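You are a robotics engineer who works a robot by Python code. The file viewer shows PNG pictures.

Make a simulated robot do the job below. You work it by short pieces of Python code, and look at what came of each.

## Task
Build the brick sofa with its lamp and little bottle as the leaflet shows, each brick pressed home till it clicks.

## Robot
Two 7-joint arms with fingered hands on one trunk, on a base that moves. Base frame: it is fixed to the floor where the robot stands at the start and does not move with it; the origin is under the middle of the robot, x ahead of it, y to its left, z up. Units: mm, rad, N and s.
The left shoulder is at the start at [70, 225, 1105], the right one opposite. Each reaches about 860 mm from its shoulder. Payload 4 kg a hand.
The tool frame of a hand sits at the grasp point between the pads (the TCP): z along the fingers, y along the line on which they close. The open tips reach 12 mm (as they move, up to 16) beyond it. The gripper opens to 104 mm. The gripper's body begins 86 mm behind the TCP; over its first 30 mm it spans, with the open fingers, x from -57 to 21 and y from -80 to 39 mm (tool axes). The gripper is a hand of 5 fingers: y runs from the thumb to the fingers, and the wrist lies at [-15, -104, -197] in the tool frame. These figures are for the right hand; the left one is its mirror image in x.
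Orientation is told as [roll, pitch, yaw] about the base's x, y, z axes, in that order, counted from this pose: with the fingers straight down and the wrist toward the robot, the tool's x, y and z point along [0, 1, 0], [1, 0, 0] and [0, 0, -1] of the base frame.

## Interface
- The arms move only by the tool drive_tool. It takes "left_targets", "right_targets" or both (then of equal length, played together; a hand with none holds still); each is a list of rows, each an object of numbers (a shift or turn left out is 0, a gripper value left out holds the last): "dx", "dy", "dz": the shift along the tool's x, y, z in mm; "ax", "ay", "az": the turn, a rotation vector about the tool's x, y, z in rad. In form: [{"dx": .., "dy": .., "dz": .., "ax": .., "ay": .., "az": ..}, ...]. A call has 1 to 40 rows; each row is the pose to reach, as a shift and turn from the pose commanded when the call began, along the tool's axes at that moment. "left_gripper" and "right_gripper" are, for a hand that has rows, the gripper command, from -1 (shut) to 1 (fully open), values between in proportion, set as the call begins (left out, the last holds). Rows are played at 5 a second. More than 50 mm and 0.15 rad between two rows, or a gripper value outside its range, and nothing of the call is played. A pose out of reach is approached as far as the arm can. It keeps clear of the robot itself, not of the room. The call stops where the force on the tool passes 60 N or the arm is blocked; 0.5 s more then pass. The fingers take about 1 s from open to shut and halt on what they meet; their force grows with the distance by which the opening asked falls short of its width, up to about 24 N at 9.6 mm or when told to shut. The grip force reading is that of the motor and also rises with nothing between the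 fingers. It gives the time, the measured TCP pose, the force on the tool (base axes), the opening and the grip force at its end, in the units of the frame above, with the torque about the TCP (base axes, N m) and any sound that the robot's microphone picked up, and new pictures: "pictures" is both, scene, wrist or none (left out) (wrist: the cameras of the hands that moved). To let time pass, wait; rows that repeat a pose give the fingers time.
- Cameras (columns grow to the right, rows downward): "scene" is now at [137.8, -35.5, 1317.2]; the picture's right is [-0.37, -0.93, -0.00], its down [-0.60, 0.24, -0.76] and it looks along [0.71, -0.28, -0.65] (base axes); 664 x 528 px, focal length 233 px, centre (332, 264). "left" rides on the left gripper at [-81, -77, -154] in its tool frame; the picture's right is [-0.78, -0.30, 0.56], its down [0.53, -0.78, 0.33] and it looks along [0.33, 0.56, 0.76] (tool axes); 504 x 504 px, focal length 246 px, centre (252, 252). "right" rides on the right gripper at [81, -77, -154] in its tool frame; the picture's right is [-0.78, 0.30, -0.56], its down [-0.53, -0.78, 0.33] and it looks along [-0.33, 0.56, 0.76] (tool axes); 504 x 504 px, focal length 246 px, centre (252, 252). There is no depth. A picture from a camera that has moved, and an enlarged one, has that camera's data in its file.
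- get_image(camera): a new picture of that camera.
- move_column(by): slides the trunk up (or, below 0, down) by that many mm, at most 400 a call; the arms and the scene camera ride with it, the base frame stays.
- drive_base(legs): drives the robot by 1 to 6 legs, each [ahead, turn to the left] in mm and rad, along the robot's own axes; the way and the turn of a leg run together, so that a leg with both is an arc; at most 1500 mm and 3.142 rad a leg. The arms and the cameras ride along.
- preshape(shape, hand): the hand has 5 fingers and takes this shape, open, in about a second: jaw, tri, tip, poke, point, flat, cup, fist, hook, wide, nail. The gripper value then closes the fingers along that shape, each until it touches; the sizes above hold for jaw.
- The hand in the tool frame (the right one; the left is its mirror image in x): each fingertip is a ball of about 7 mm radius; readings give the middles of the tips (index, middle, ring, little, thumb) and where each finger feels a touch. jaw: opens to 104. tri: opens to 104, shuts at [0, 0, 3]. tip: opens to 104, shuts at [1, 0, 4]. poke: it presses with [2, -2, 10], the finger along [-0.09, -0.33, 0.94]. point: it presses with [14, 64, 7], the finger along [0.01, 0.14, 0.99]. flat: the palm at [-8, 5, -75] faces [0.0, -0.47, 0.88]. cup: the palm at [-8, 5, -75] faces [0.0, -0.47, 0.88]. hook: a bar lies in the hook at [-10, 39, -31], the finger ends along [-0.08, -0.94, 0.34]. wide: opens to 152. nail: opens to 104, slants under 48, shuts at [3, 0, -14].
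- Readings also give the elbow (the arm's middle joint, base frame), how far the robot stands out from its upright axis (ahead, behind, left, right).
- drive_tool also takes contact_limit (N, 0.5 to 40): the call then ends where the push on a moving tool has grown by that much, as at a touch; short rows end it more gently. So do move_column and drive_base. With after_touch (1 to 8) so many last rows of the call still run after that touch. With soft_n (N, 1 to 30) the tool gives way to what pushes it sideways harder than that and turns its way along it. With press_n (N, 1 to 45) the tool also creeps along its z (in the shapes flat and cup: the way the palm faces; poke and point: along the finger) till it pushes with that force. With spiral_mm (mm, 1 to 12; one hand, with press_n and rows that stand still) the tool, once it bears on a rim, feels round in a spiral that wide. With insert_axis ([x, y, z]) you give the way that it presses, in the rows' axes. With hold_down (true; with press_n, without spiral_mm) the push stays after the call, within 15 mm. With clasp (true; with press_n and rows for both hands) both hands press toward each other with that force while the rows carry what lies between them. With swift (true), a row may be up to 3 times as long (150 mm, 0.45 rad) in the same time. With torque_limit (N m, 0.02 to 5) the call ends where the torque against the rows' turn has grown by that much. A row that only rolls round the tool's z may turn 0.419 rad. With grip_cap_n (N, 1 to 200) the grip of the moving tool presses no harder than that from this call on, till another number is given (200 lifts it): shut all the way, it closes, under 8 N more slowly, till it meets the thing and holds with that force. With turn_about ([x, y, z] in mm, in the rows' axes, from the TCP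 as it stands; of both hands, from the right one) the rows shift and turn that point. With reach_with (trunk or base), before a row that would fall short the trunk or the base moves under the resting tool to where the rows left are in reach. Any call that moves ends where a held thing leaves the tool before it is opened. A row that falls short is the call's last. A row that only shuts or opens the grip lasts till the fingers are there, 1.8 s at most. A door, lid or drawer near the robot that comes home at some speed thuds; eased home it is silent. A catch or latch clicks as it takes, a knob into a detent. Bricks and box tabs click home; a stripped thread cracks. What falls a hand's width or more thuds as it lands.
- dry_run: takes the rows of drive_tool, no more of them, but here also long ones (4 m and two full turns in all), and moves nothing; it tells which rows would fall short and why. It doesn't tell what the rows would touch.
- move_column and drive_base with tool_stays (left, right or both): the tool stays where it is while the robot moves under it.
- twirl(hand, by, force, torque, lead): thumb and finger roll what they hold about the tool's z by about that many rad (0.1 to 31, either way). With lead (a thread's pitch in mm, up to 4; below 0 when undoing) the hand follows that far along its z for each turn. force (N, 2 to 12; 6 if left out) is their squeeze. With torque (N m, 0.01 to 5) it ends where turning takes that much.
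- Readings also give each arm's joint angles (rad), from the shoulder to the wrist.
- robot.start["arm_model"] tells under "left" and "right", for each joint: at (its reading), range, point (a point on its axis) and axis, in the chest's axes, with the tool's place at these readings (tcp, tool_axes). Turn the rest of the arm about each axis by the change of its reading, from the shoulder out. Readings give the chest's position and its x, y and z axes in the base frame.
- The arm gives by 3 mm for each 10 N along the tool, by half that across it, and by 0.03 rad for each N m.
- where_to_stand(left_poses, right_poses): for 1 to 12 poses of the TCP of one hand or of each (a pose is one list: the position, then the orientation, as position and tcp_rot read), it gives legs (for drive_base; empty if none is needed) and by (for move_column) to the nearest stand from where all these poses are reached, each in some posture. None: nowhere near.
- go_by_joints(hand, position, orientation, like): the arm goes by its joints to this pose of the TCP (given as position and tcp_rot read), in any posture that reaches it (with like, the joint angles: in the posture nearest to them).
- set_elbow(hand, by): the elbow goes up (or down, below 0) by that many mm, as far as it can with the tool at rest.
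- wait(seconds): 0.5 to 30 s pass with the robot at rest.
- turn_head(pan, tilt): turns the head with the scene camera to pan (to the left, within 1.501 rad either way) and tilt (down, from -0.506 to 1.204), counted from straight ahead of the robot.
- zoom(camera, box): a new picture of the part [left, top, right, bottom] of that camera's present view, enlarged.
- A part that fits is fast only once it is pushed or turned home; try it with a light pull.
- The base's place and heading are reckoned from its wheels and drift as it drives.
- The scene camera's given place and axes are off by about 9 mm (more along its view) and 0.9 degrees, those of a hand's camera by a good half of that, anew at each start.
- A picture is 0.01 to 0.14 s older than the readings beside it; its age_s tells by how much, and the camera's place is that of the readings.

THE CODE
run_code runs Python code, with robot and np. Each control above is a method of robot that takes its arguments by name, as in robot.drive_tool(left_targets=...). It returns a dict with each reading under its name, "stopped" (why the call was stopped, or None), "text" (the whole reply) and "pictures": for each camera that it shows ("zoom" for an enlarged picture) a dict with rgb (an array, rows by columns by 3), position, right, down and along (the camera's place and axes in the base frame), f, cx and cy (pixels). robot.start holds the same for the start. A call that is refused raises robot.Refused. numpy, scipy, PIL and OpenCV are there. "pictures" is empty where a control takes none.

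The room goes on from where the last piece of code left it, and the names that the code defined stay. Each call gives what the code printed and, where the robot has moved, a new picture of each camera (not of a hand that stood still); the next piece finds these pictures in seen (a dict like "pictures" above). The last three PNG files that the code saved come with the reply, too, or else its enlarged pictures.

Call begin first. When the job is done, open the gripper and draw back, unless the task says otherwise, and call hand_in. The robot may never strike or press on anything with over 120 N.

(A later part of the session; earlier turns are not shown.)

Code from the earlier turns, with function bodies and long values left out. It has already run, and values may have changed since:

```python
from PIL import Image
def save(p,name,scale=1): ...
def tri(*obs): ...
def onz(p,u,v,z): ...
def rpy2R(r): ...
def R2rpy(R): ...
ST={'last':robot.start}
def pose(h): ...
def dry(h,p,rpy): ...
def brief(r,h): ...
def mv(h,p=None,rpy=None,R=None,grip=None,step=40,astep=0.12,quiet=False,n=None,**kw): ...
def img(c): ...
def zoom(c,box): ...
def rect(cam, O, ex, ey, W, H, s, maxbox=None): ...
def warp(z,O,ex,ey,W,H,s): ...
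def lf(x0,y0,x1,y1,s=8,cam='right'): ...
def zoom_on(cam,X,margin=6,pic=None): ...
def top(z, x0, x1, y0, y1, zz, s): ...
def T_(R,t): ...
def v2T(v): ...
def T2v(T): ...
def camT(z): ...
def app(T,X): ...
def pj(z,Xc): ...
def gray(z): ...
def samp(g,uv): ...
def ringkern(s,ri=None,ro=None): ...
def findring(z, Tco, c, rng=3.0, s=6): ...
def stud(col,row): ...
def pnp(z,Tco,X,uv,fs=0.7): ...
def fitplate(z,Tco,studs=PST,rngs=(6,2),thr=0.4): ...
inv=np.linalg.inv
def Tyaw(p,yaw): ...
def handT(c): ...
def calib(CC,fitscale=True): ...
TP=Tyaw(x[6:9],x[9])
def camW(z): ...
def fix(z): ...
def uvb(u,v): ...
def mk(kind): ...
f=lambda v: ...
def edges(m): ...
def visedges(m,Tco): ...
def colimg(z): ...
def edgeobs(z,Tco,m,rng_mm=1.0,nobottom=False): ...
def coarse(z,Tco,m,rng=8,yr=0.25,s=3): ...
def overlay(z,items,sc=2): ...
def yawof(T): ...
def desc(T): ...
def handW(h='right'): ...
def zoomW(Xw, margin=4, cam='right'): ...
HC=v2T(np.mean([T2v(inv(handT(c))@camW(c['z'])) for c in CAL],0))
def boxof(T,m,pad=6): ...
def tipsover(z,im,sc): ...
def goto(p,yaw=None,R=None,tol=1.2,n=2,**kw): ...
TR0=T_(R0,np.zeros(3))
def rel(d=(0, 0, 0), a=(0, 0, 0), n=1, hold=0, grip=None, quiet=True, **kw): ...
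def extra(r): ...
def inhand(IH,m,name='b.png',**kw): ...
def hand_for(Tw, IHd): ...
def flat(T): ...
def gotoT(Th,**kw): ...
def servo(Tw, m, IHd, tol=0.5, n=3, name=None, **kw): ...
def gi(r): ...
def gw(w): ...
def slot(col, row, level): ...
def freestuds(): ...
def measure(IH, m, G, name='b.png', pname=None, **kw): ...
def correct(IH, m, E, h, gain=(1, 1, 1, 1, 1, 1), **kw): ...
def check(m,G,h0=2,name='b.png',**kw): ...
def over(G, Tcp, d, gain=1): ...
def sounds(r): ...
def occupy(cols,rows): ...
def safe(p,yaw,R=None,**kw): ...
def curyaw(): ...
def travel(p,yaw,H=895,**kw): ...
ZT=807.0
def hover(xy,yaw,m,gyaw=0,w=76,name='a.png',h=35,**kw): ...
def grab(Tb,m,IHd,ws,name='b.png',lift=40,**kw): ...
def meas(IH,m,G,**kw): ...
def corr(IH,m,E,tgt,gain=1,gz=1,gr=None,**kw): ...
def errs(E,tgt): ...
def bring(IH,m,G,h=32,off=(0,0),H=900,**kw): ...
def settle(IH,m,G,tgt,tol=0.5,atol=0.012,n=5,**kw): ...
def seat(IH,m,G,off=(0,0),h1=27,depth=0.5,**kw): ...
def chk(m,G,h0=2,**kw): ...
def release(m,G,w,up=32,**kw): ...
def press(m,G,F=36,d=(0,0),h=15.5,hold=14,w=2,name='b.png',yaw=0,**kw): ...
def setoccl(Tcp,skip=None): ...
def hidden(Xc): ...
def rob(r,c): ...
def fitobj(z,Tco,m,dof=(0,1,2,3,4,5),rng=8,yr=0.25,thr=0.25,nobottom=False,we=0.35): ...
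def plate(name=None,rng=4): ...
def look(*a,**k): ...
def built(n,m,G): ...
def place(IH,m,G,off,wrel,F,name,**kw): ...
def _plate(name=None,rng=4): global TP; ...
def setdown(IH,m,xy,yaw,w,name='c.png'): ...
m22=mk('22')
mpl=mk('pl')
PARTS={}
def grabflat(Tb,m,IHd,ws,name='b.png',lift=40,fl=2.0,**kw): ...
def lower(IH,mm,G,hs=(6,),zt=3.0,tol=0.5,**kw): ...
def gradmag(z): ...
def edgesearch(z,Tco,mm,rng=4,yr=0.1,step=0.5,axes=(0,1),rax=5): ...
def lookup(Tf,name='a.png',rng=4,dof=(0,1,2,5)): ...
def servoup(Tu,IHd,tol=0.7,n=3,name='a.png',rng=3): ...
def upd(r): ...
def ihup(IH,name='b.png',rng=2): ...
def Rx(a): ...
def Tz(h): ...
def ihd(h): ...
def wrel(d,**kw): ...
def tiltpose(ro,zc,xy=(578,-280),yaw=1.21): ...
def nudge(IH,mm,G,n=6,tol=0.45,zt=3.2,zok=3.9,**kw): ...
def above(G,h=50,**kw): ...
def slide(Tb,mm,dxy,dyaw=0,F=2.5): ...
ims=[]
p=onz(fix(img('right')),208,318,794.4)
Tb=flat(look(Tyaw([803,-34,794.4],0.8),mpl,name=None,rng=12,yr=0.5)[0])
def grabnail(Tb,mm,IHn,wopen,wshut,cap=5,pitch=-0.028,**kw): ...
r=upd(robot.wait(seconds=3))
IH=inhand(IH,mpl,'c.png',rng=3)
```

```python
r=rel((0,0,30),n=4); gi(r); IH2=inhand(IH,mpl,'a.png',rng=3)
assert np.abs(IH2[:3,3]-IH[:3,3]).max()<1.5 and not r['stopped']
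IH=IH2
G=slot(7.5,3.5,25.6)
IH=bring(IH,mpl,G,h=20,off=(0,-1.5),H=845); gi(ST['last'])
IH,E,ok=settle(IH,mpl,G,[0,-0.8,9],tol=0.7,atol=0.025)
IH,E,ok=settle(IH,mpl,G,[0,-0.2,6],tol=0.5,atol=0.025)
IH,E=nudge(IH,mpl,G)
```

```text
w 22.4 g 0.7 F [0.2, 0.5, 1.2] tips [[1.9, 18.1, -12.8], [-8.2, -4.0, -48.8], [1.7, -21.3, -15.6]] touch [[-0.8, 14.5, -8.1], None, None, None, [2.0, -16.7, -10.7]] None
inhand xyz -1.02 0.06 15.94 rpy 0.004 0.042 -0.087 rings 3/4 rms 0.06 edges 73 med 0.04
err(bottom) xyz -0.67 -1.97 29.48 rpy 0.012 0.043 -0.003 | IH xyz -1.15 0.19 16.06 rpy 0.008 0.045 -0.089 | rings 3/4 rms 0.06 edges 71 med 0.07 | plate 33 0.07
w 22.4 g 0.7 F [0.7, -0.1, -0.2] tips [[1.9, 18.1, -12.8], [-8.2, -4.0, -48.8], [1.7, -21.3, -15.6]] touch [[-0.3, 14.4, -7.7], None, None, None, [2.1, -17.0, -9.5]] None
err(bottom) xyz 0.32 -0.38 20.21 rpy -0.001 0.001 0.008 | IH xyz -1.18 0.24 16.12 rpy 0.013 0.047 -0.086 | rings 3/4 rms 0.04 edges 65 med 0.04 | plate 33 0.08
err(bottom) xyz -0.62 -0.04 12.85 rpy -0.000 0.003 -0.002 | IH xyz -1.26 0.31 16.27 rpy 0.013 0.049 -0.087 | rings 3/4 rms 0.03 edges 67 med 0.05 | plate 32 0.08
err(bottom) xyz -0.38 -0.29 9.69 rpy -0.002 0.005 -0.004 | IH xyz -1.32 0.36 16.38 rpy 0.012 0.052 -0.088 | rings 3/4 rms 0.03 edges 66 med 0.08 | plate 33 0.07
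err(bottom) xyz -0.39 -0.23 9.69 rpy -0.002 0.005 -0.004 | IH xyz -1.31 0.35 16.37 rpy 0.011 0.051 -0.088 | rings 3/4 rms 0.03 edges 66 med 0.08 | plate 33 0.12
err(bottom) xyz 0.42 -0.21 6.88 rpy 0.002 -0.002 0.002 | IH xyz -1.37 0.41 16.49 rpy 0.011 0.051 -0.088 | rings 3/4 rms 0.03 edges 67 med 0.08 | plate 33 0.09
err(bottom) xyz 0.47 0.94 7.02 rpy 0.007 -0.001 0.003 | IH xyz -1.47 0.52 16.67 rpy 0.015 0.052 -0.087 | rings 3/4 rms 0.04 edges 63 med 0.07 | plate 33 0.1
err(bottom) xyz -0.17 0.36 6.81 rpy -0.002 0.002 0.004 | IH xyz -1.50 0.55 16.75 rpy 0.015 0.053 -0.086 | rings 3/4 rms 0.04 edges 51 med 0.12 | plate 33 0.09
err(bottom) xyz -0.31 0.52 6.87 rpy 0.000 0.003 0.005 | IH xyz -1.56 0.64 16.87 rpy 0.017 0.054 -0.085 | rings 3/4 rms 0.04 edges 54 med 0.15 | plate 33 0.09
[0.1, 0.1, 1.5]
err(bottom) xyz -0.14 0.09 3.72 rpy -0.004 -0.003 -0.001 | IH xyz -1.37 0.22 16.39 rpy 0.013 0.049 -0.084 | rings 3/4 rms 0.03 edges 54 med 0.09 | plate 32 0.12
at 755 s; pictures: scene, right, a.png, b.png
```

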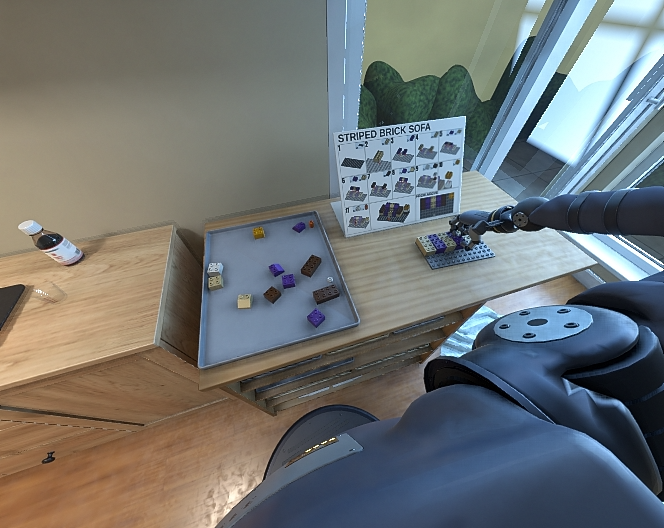

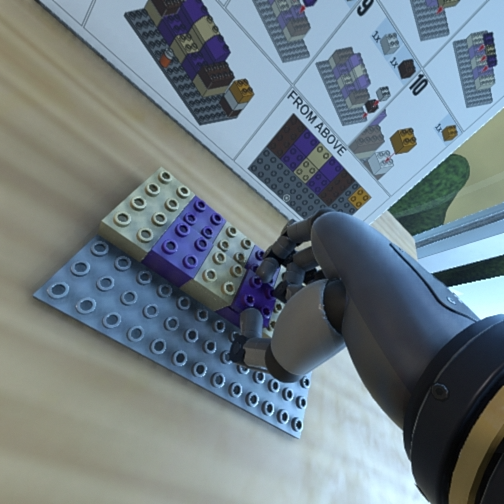

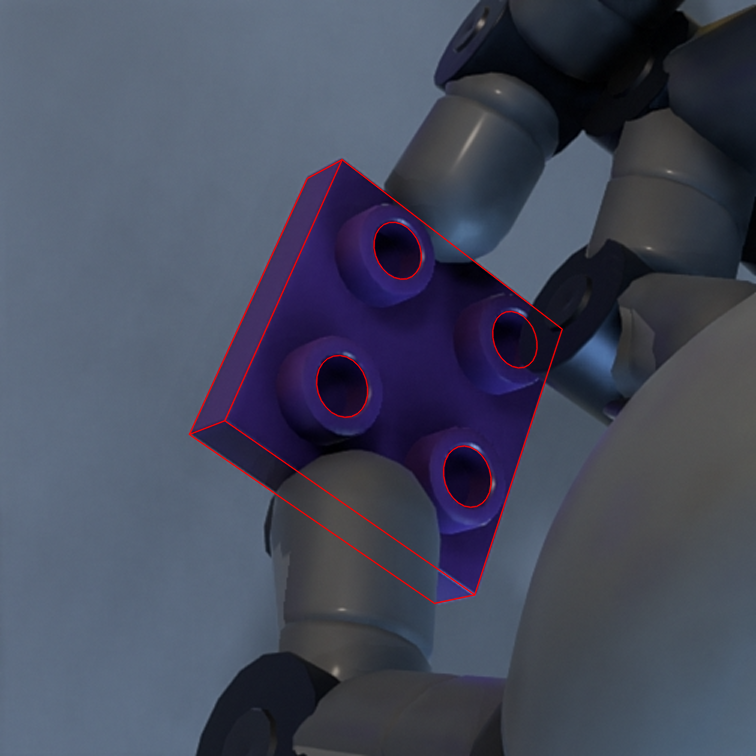

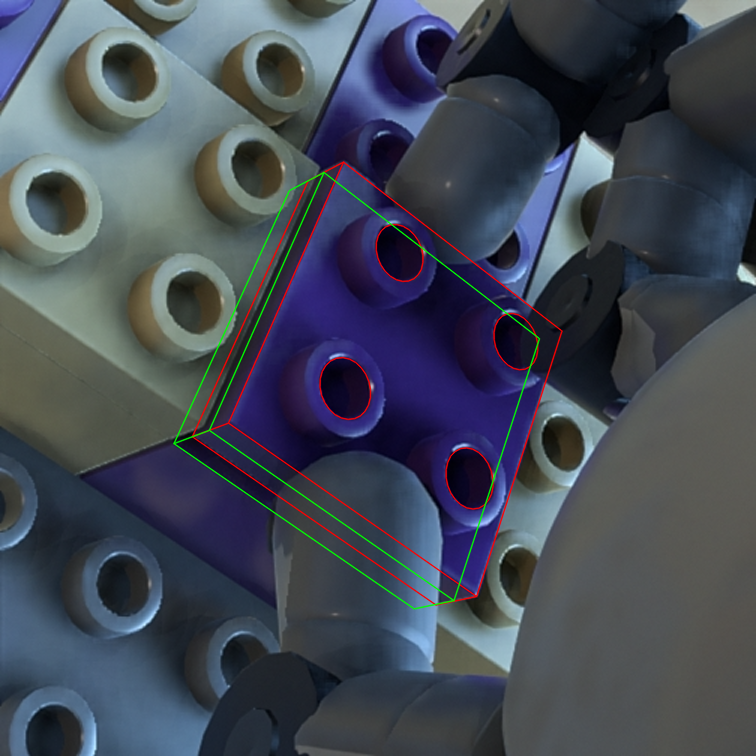

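```python
r=rel((0,0,-0.5)); r=rel(grip=gw(38),hold=4); gi(r)
E,Tcp=chk(mpl,G,4,name='c.png')
assert errs(E,[0,0,3.5])[0]<0.8 and E[2,3]<4.6
r=wrel((0,0,48),n=5)
E,Tcp=chk(mpl,G,4,name='a.png')
assert errs(E,[0,0,3.5])[0]<0.8 and E[2,3]<4.6
r=upd(robot.preshape(shape='tri',hand='right')); r=rel(grip=gw(2),hold=4,grip_cap_n=200)
if press(mpl,G,F=24): built('purpl',mpl,G)
```

```text
w 39.8 g 0.1 F [0.4, 0.4, 1.3] tips [[0.5, 26.1, -14.1], [-7.9, -3.5, -46.8], [1.0, -26.9, -15.7]] touch [[5.2, 23.0, -6.1], None, None, None, None] None
check xyz 0.07 -0.02 3.53 rpy 0.002 -0.010 0.002 | rings 3/4 rms 0.06 edges 67 med 0.09 | plate 31 0.12
check xyz -0.09 0.19 4.00 rpy 0.000 -0.008 0.001 | rings 4/4 rms 0.03 edges 78 med 0.05 | plate 36 0.08
w 0.1 g 4.9 F [-6.2, -2.7, 24.2] tips [[7.3, 1.1, 0.7], [-9.6, -8.0, -2.1], [0.4, 6.7, -2.4]] touch [None, None, None, None, [-1.7, 4.7, -1.3]] None
SOUND ['heard: click']
check xyz 0.06 0.13 0.14 rpy -0.002 -0.006 -0.004 | rings 4/4 rms 0.03 edges 60 med 0.05 | plate 30 0.08
CLICK xyz 625.28 -537.05 790.77 rpy 0.000 0.000 -0.105
at 780 s; pictures: scene, right, c.png, a.png, b.png
```

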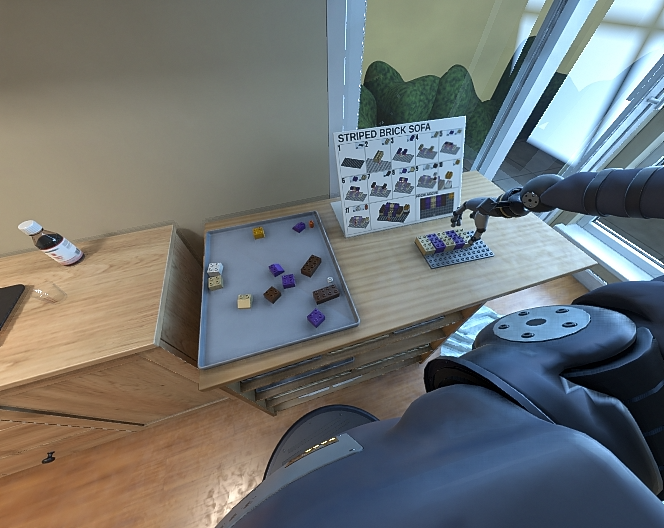

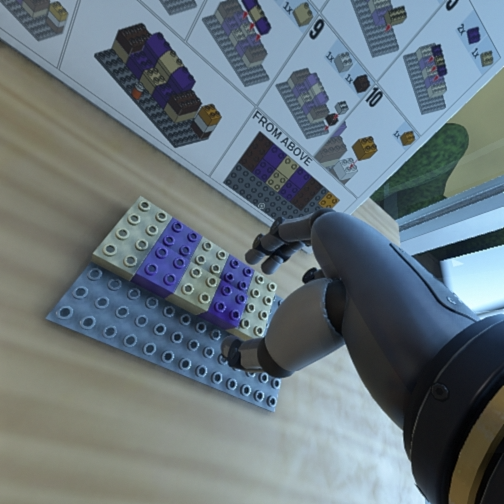

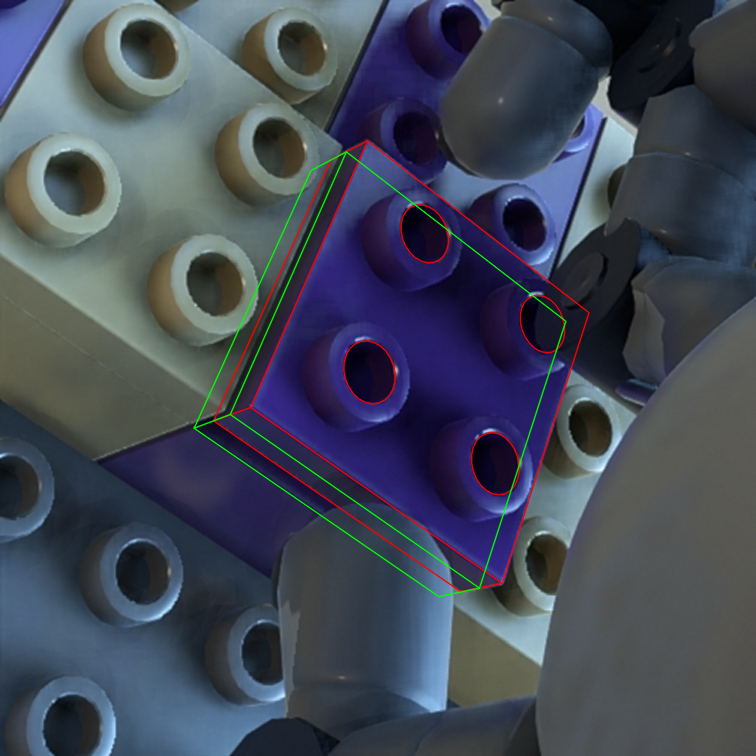

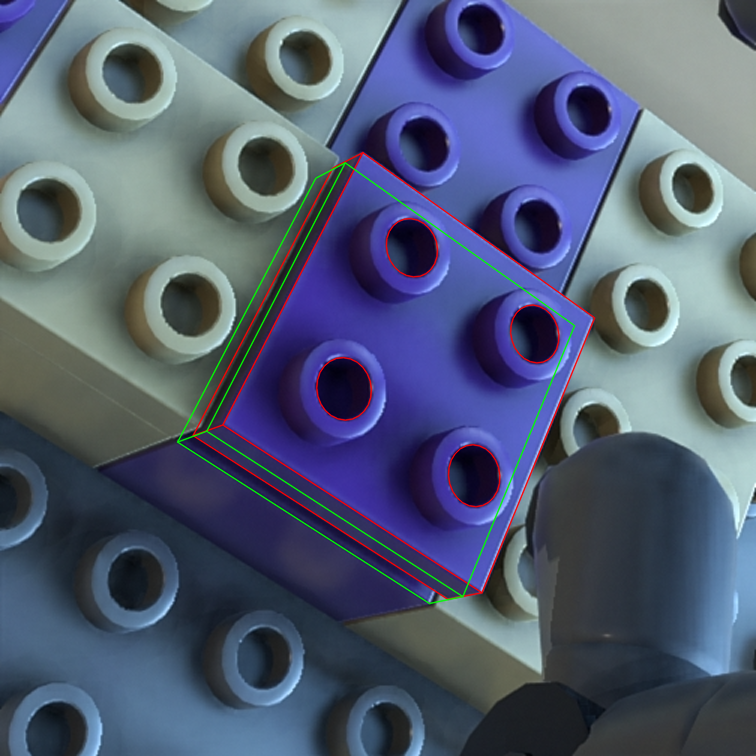

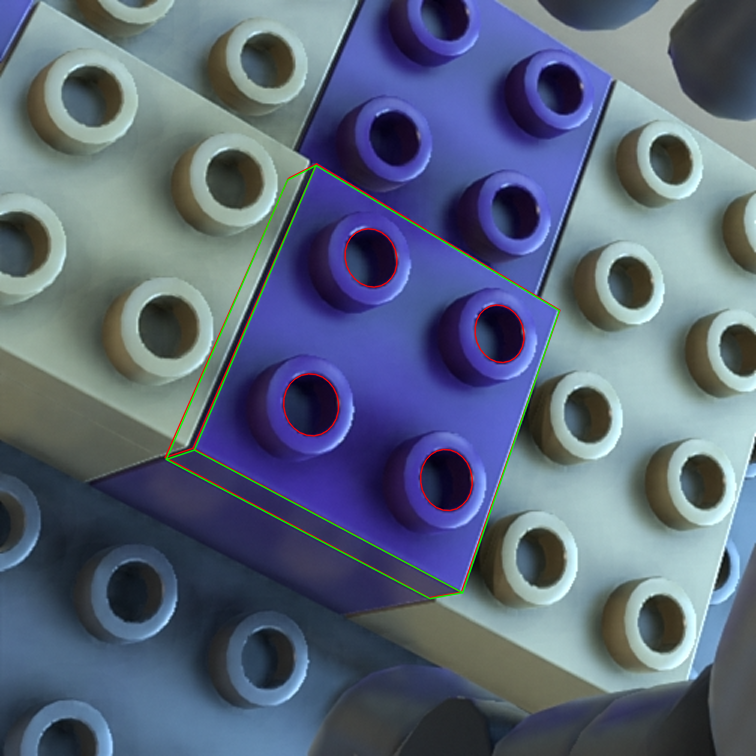

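```python
Tb=hover((538,-66),0.5,m22,w=43)
IH=grab(Tb,m22,Tyaw([0,0,4.3],0),(31,24))
```

```text
short [582.  -92.5 894.7] [538. -66. 895.] ['right hand out of reach, approached as far as the arm can: row 3 (row 3: joint 4 at its end (1 is at the shoulder); short by 19.0 mm and 0.035 rad)']
short [581.7 -92.  895.2] [538. -66. 895.] ['right hand out of reach, approached as far as the arm can: row 1 (row 1: joint 4 at its end (1 is at the shoulder); short by 24.0 mm and 0.035 rad)']
short [580.8 -91.8 895.7] [538. -66. 895.] ['right hand out of reach, approached as far as the arm can: row 1 (row 1: joint 4 at its end (1 is at the shoulder); short by 23.0 mm and 0.035 rad)']
Traceback (most recent call last):
  File "code84", line 2, in <module>
    Tb=hover((538,-66),0.5,m22,w=43)
  File "code34", line 29, in hover
    travel([xy[0],xy[1],zt+h],yaw+gyaw,grip=gw(w))
    ~~~~~~^^^^^^^^^^^^^^^^^^^^^^^^^^^^^^^^^^^^^^^^
  File "code34", line 24, in travel
    safe(np.r_[p[:2],H],yaw,**kw)
    ~~~~^^^^^^^^^^^^^^^^^^^^^^^^^
  File "code34", line 15, in safe
    raise RuntimeError('not reached')
RuntimeError: not reached
at 786 s; pictures: scene, right
```

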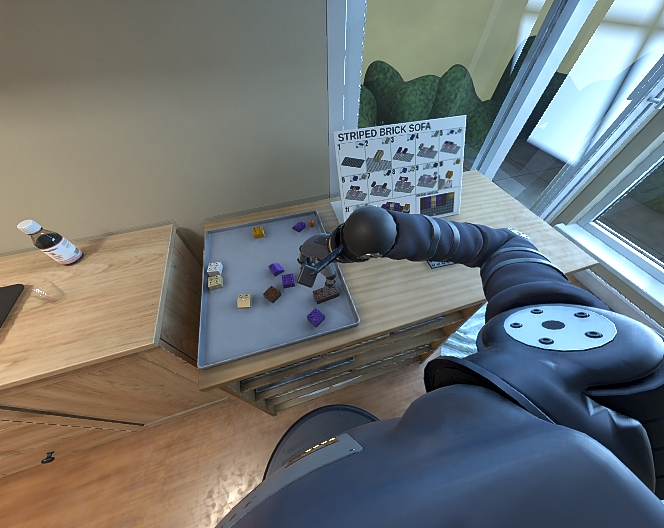

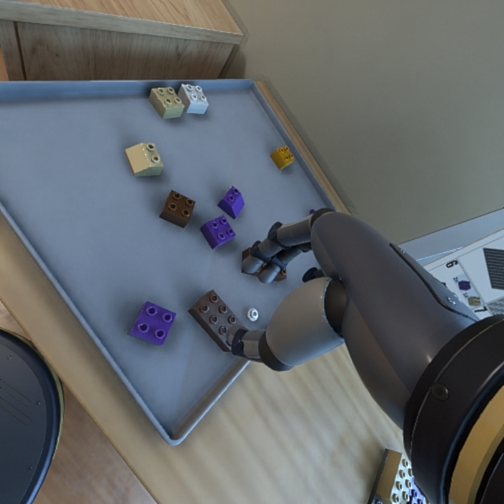

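```python
r=upd(robot.move_column(by=80)); print(r['stopped'],r['right_position'],r['chest position'])
safe(np.array([585,-80,860.]),0.5)
def hover(xy,yaw,m,gyaw=0,w=76,name='a.png',h=35,H=870,**kw):
    zt=ZT-19.2+m['H']
    travel([xy[0],xy[1],zt+h],yaw+gyaw,grip=gw(w),H=H)
    Tb,z,Tco=look(Tyaw([xy[0],xy[1],zt],yaw),m,name=name,**kw); return flat(Tb)
Tb=hover((538,-66),0.5,m22,w=43,H=850)
IH=grab(Tb,m22,Tyaw([0,0,4.3],0),(31,24))
```

```text
None [581.1, -89.8, 973.8] [160.7, 0.0, 1194.9]
look xyz 538.89 -67.60 806.68 rpy 0.001 -0.004 0.491 rings 4/4 rms 0.03 edges 110 med 0.05
look xyz 538.91 -66.35 807.39 rpy -0.001 -0.007 0.490 rings 4/4 rms 0.04 edges 109 med 0.05
  off [1.28 0.77 0.52] -0.002
look xyz 538.43 -66.86 806.67 rpy 0.001 -0.007 0.492 rings 4/4 rms 0.04 edges 109 med 0.05
  off [-0.35  0.58  0.46] -0.002
look xyz 537.15 -66.32 806.25 rpy 0.001 -0.006 0.488 rings 4/4 rms 0.04 edges 111 med 0.04
  off [ 1.48  0.55 -1.43] -0.005
look xyz 537.88 -65.38 806.89 rpy 0.001 -0.006 0.487 rings 4/4 rms 0.04 edges 115 med 0.04
  off [0.81 1.16 0.67] 0.003
look xyz 538.10 -65.45 806.39 rpy -0.002 -0.006 0.488 rings 4/4 rms 0.04 edges 110 med 0.04
  off [-1.16  0.58 -0.19] 0.003
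w 27.0 g 9.5 F [0.9, 0.6, 2.3] tips [[9.1, 19.7, 3.7], [-8.9, 19.7, 3.9], [-0.5, -22.0, 2.2]] touch [[8.1, 14.7, 4.8], [-9.6, 15.7, 4.1], None, None, [-0.5, -16.5, 3.2]] None
w 25.5 g 6.4 F [-0.5, 0.2, -0.6] tips [[9.1, 19.7, 3.7], [-7.8, 20.2, 4.1], [0.8, -21.7, 3.0]] touch [[8.8, 14.8, 4.1], [-7.5, 15.2, 3.9], None, None, [1.1, -17.1, 3.5]] None
inhand xyz -0.48 1.34 3.80 rpy -0.009 0.016 0.002 rings 4/4 rms 0.05 edges 86 med 0.06
at 801 s; pictures: scene, right, left, a.png, b.png
```

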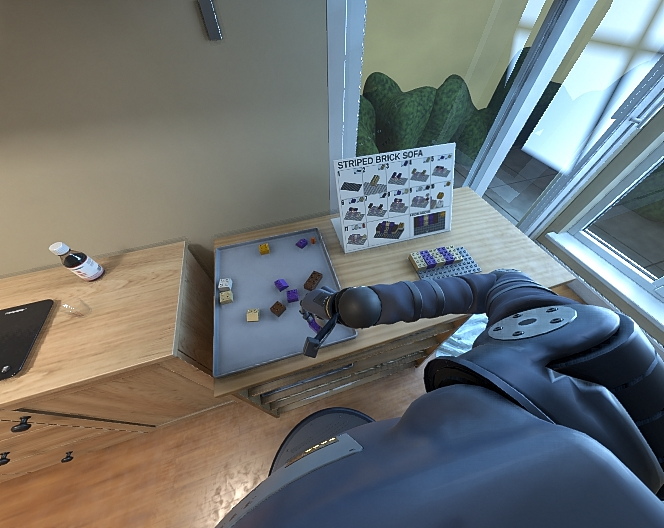

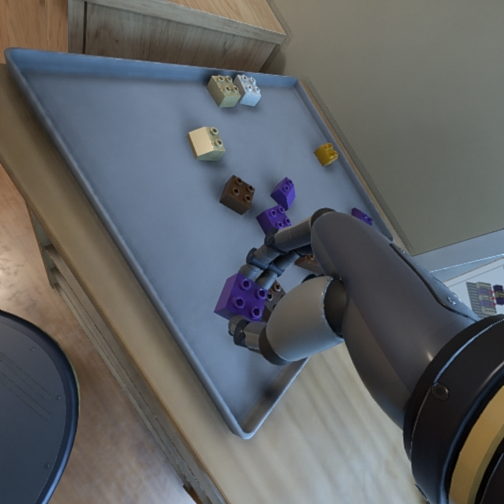

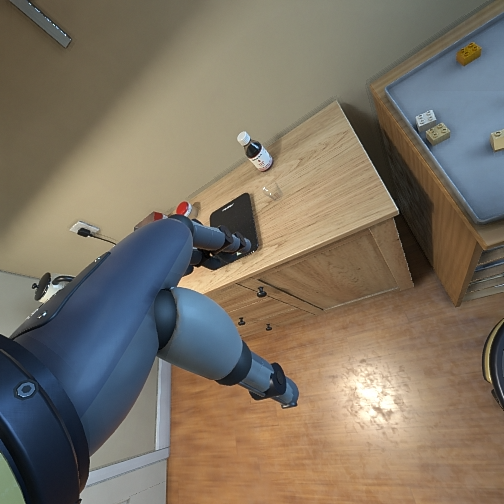

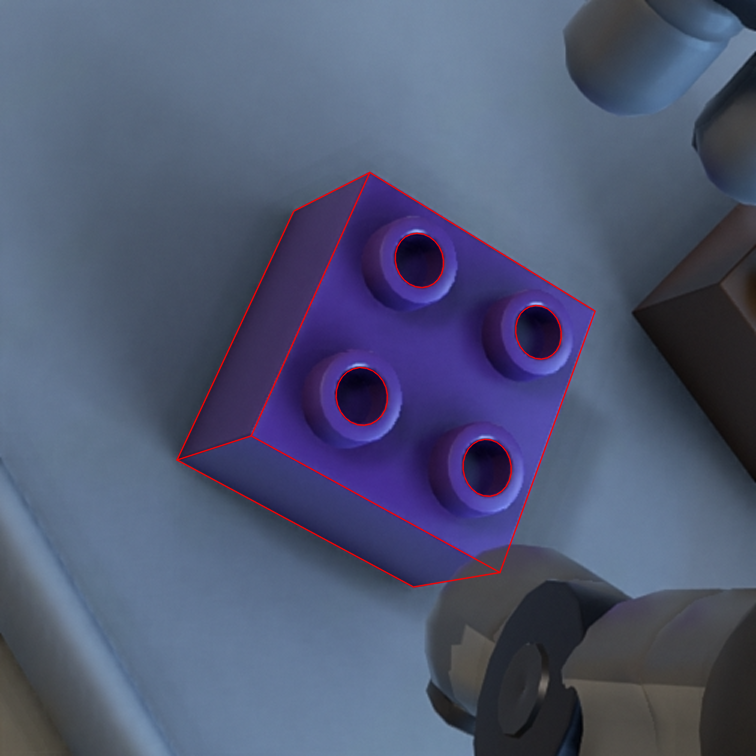

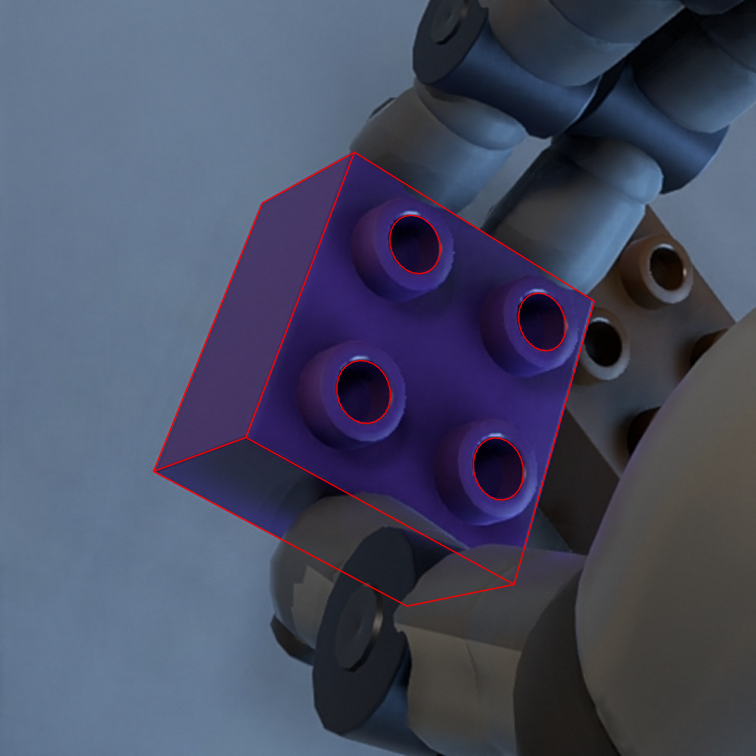

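```python
def seat2(IH,mm,G,off=(0,0),h1=14,**kw):
    IH,E,ok=settle(IH,mm,G,[*off,h1],tol=0.8,atol=0.02,**kw)
    if h1>14:
        r=corr(IH,mm,E,[*off,10],gain=0.6,contact_limit=3)
        if r['stopped']: raise RuntimeError('touch on the way down')
    IH,E,ok=settle(IH,mm,G,[off[0]*.25,off[1]*.15,7.0],tol=0.5,atol=0.02,**kw)
    if errs(E,[0,0,7])[0]>1.3: raise RuntimeError('off')
    r=corr(IH,mm,E,[0,0,3],gain=0.6,gr=0.3,n=4,contact_limit=3)
    return nudge(IH,mm,G,zok=4.1,**kw)
def place2(IH,mm,G,off,wrel,F,name,h1=14,H=885,**kw):
    IH=bring(IH,mm,G,h=max(h1+5,22),off=off,H=H)
    IH,E=seat2(IH,mm,G,off,h1); gi(ST['last'])
    assert errs(E,[0,0,3.5])[0]<0.7 and E[2,3]<4.5, 'not seated'
    r=rel((0,0,-0.7))
    E,Tcp=release(mm,G,wrel,name='a.png')
    assert errs(E,[0,0,3.5])[0]<0.8 and E[2,3]<4.6, 'moved at release'
    if press(mm,G,F=F,**kw): built(name,mm,G)
G=slot(3.5,1.5,38.4)
place2(IH,m22,G,(1.2,0),40,24,'pur22')
```

```text
err(bottom) xyz 3.35 -0.94 32.65 rpy -0.011 0.012 0.005 | IH xyz -0.47 1.23 3.57 rpy -0.012 0.014 0.011 | rings 4/4 rms 0.03 edges 79 med 0.05 | plate 46 0.06
err(bottom) xyz 0.26 0.93 23.49 rpy -0.003 -0.020 -0.025 | IH xyz -0.87 1.48 4.12 rpy -0.011 -0.007 -0.019 | rings 4/4 rms 0.03 edges 88 med 0.06 | plate 46 0.06
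err(bottom) xyz 0.92 0.31 16.58 rpy 0.003 -0.002 0.012 | IH xyz -0.80 1.07 4.12 rpy -0.008 -0.005 0.000 | rings 4/4 rms 0.02 edges 82 med 0.05 | plate 46 0.05
err(bottom) xyz 0.98 -0.33 15.13 rpy 0.003 -0.001 0.003 | IH xyz -0.82 1.10 4.16 rpy -0.009 -0.005 0.001 | rings 4/4 rms 0.03 edges 81 med 0.05 | plate 46 0.06
err(bottom) xyz 0.95 -0.34 15.06 rpy 0.003 -0.001 0.004 | IH xyz -0.82 1.10 4.14 rpy -0.009 -0.005 0.001 | rings 4/4 rms 0.03 edges 82 med 0.05 | plate 46 0.06
err(bottom) xyz 0.94 0.08 9.61 rpy 0.004 -0.002 0.004 | IH xyz -0.80 1.07 4.10 rpy -0.008 -0.005 0.001 | rings 4/4 rms 0.03 edges 77 med 0.04 | plate 46 0.06
err(bottom) xyz 0.51 0.42 8.02 rpy 0.001 -0.004 0.012 | IH xyz -1.12 0.66 4.20 rpy -0.003 -0.010 0.018 | rings 4/4 rms 0.03 edges 80 med 0.03 | plate 46 0.06
err(bottom) xyz 0.10 0.20 3.61 rpy -0.005 -0.006 0.001 | IH xyz -0.88 0.73 4.07 rpy -0.008 -0.012 0.008 | rings 4/4 rms 0.02 edges 69 med 0.03 | plate 46 0.06
w 28.2 g 9.6 F [-0.4, -1.0, 0.2] tips [[8.1, 19.0, 2.6], [-9.1, 20.1, 3.4], [0.2, -22.2, 3.8]] touch [[7.9, 14.9, 3.4], [-9.7, 14.9, 3.4], None, None, [0.0, -16.9, 2.5]] None
check xyz 0.11 0.15 3.30 rpy -0.005 -0.006 0.001 | rings 4/4 rms 0.03 edges 81 med 0.02 | plate 45 0.07
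w 0.1 g 4.6 F [-4.4, -2.9, 23.2] tips [[7.6, 0.5, 2.8], [-9.7, -6.0, -3.0], [0.6, 6.5, -1.2]] touch None None
SOUND ['heard: click']
PLATE changed? [3.73 2.16 1.4 ] 44
check xyz -0.18 0.54 0.52 rpy 0.015 0.005 0.001 | rings 4/4 rms 0.05 edges 98 med 0.06 | plate 44 0.05
CLICK xyz 627.30 -534.93 790.68 rpy 0.000 0.000 -0.103
at 833 s; pictures: scene, right, a.png, b.png
```

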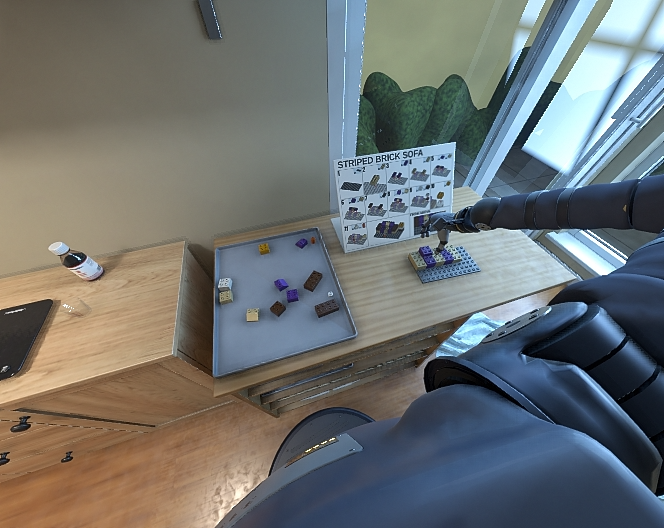

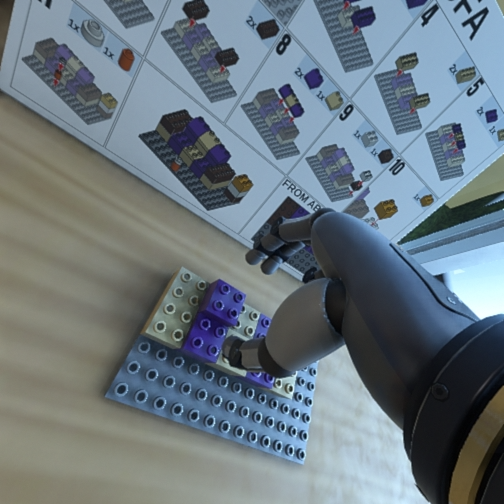

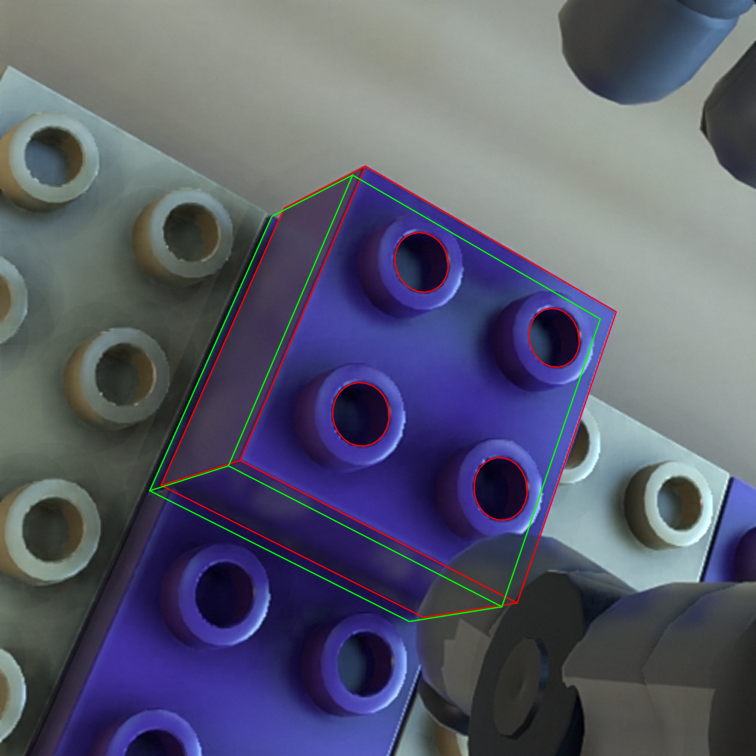

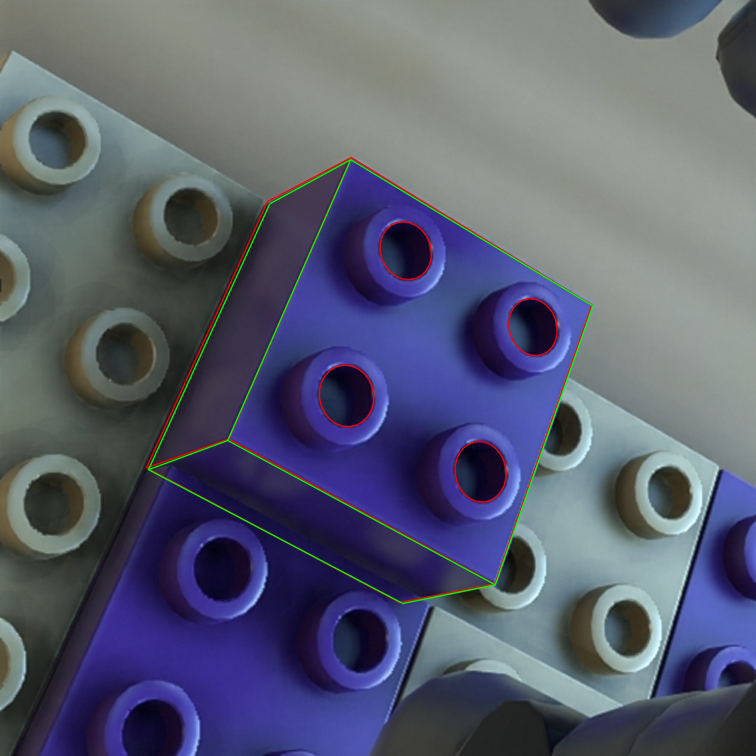

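```python
def press(m,G,F=36,d=(0,0),h=15.5,hold=12,w=2,name='b.png',yaw=0,back=0.11,**kw):
    Gp=G@Tyaw([d[0],d[1],0],yaw)
    if w is not None and abs(ST['last']['right_width']-w)>4: r=rel(grip=gw(w),hold=4)
    upd(robot.wait(seconds=0.5)); Tcp,n,e=plate(); over(Gp,Tcp,[-0.5,0,h+4])
    for i in range(3):
        upd(robot.wait(seconds=0.5)); Tcp,n,e=plate(); v=inv(TR0@HC@Tcp@Gp)
        if i and np.abs(v[:2,3]-[-0.5,0]).max()<1: break
        over(Gp,Tcp,[-0.5,0,h],0.7)
    r=rel(hold=5,press_n=6); s1=sounds(r)
    r=rel((-back*F,0,0),n=4,hold=hold-4,press_n=F); gi(r); s=sounds(r) or s1
    r=rel((back*F,0,F*0.35),n=3); s=sounds(r) or s
    r=rel((0,0,14),n=2); sounds(r)
    r=rel((0,0,15),n=1,hold=2,grip=gw(60)); sounds(r)
    E,Tcp=chk(m,G,0.5,name=name,**kw); print('CLICK' if s else 'NO CLICK', desc(TP)); return bool(s)
travel([750,110,860],0.9,H=880,grip=gw(60)); upd(robot.wait(seconds=0.5))
z=zoomW(np.array([[a,b,795] for a in (690,820) for b in (120,200)]),5)
Image.fromarray(top(fix(z),680,830,90,220,800,6)).save('a.png'); save(z,'b.png',1.5)
for n,xy in [('tan2',(735,165)),('white',(777,163))]:
    T,z,Tco=look(Tyaw([*xy,ZT],0),m22,name=None,rng=12,yr=0.6); PARTS[n]=flat(T)
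```

```text
look xyz 726.60 163.76 807.41 rpy 0.002 -0.008 -0.012 rings 4/4 rms 0.05 edges 107 med 0.04
look xyz 775.82 163.76 807.59 rpy 0.006 -0.009 -0.227 rings 4/4 rms 0.05 edges 111 med 0.04
at 841 s; pictures: scene, right, a.png, b.png
```

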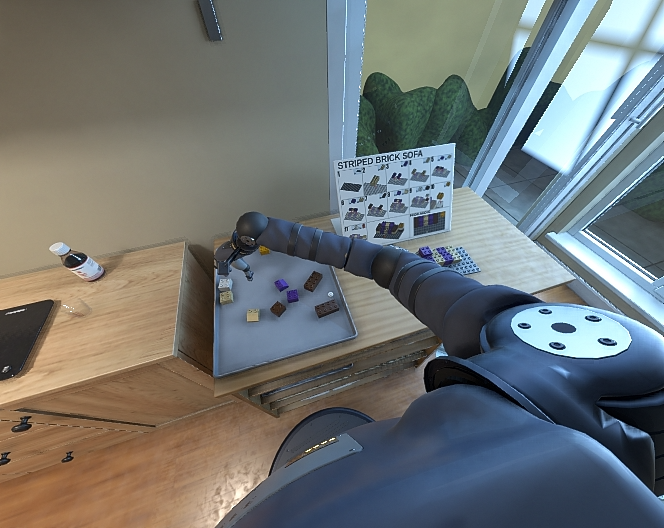

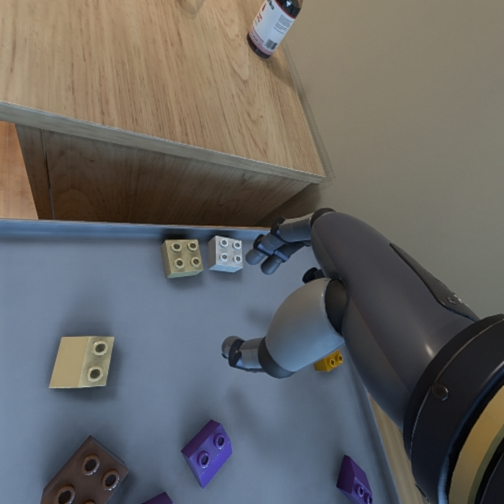

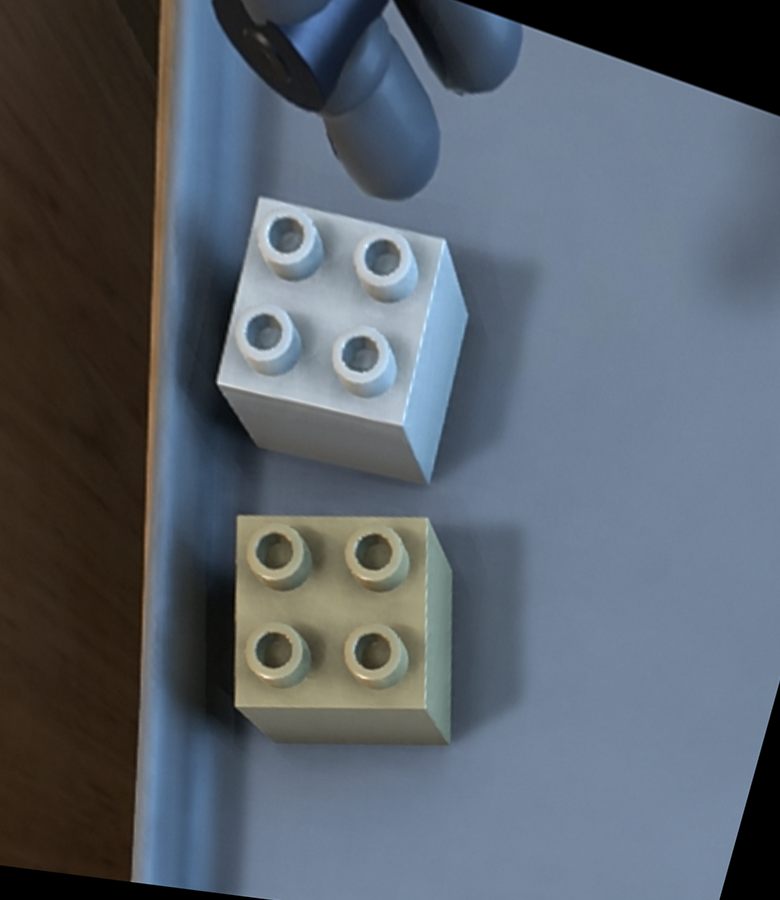

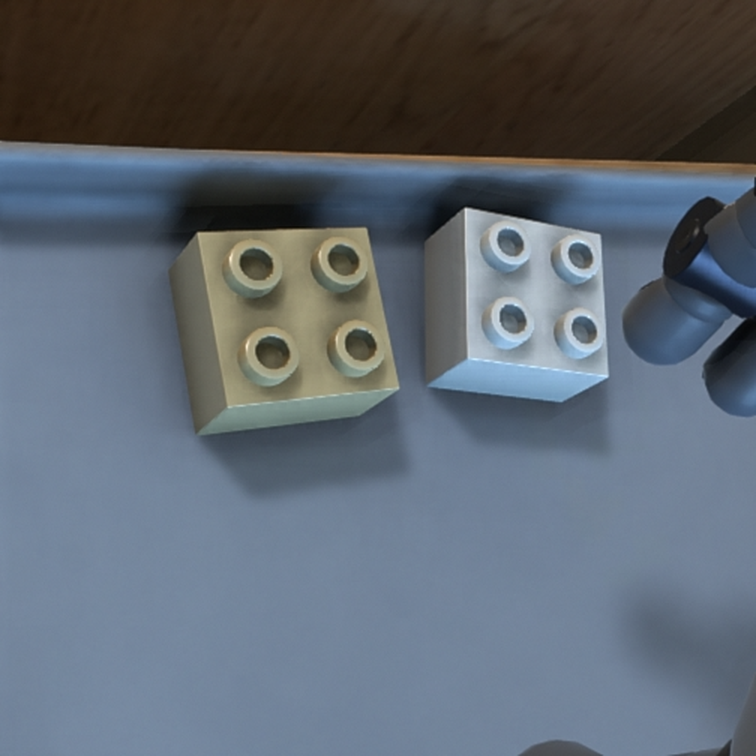

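```python
print('counter corner',tri((fix(seen['right']),326,177),(seen['scene'],187,241)))
Tb=hover(PARTS['tan2'][:2,3],yawof(PARTS['tan2']),m22,w=37,H=850)
IH=grab(Tb,m22,Tyaw([1.4,0,4.3],0),(31,24))
```

```text
counter corner (array([956.92, 256.97, 834.58]), [3.1, 3.1])
look xyz 726.11 164.00 808.00 rpy -0.004 -0.004 -0.009 rings 4/4 rms 0.04 edges 102 med 0.03
look xyz 727.05 162.26 807.20 rpy -0.006 -0.006 -0.008 rings 4/4 rms 0.05 edges 104 med 0.04
  off [ 1.36 -0.48 -1.21] 0.0
look xyz 726.44 162.93 808.71 rpy -0.006 -0.006 -0.011 rings 4/4 rms 0.04 edges 100 med 0.04
  off [-0.97  0.47  0.4 ] -0.001
right p [723.6, 164.6, 808.1] rpy [0.004, -0.008, -0.008] F [-1.0, 0.0, 0.5] w 37.4 g 0.1 stop stopped in row 3 (right hand): the force on the tool changed by as much as was asked; the commanded pose now lies on the row's line, as far along as the tool got {}
Traceback (most recent call last):
  File "code88", line 4, in <module>
    IH=grab(Tb,m22,Tyaw([1.4,0,4.3],0),(31,24))
  File "code34", line 35, in grab
    if r['stopped']: raise RuntimeError('touched on the way down')
                     ^^^^^^^^^^^^^^^^^^^^^^^^^^^^^^^^^^^^^^^^^^^^^
RuntimeError: touched on the way down
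at 848 s; pictures: scene, right, a.png
```

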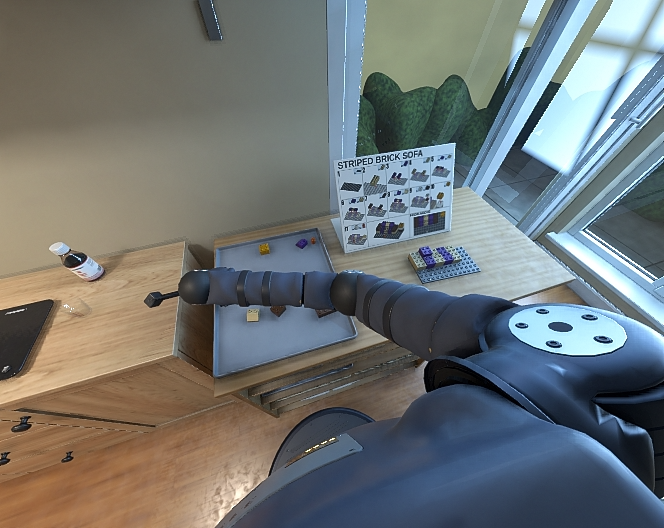

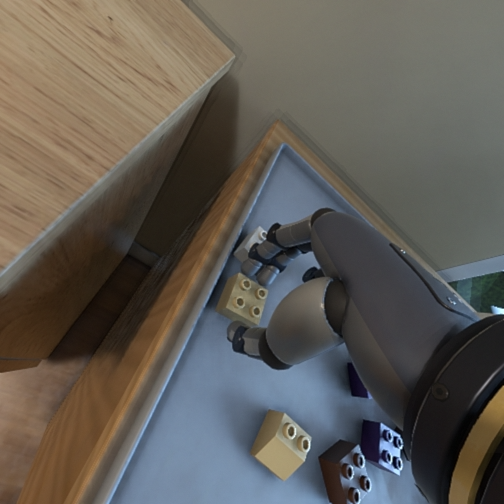

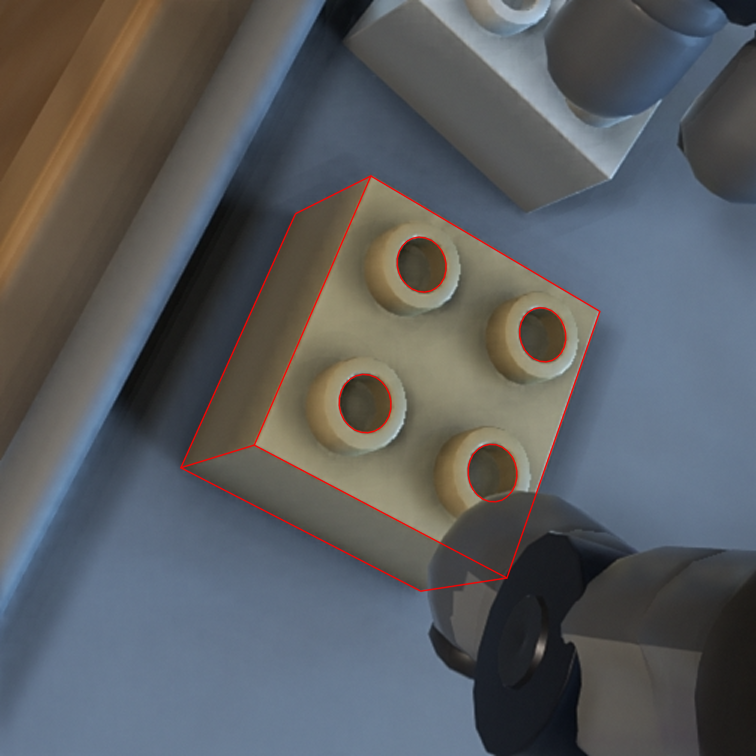

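```python
gi(ST['last'])
T,z,Tco=look(Tb,m22,name='a.png',rng=4); print(desc(TR0@HC@Tco))
save(zoom('right',[205,215,305,315]),'b.png',1.5)
```

```text
w 37.4 g 0.1 F [-1.0, 0.0, 0.5] tips [[9.6, 25.1, 3.5], [-9.0, 25.3, 4.8], [-0.8, -26.1, 2.9]] touch [None, [-8.5, 40.1, 1.7], None, None, None] stopped in row 3 (right hand): the force on the tool changed by as much as was asked; the commanded pose now lies on the row's line, as far along as the tool got
look xyz 726.22 164.29 807.06 rpy -0.006 -0.006 -0.005 rings 4/4 rms 0.04 edges 104 med 0.04
xyz 2.11 -1.01 -0.60 rpy -0.009 0.001 0.005
at 849 s; pictures: scene, a.png, b.png
```

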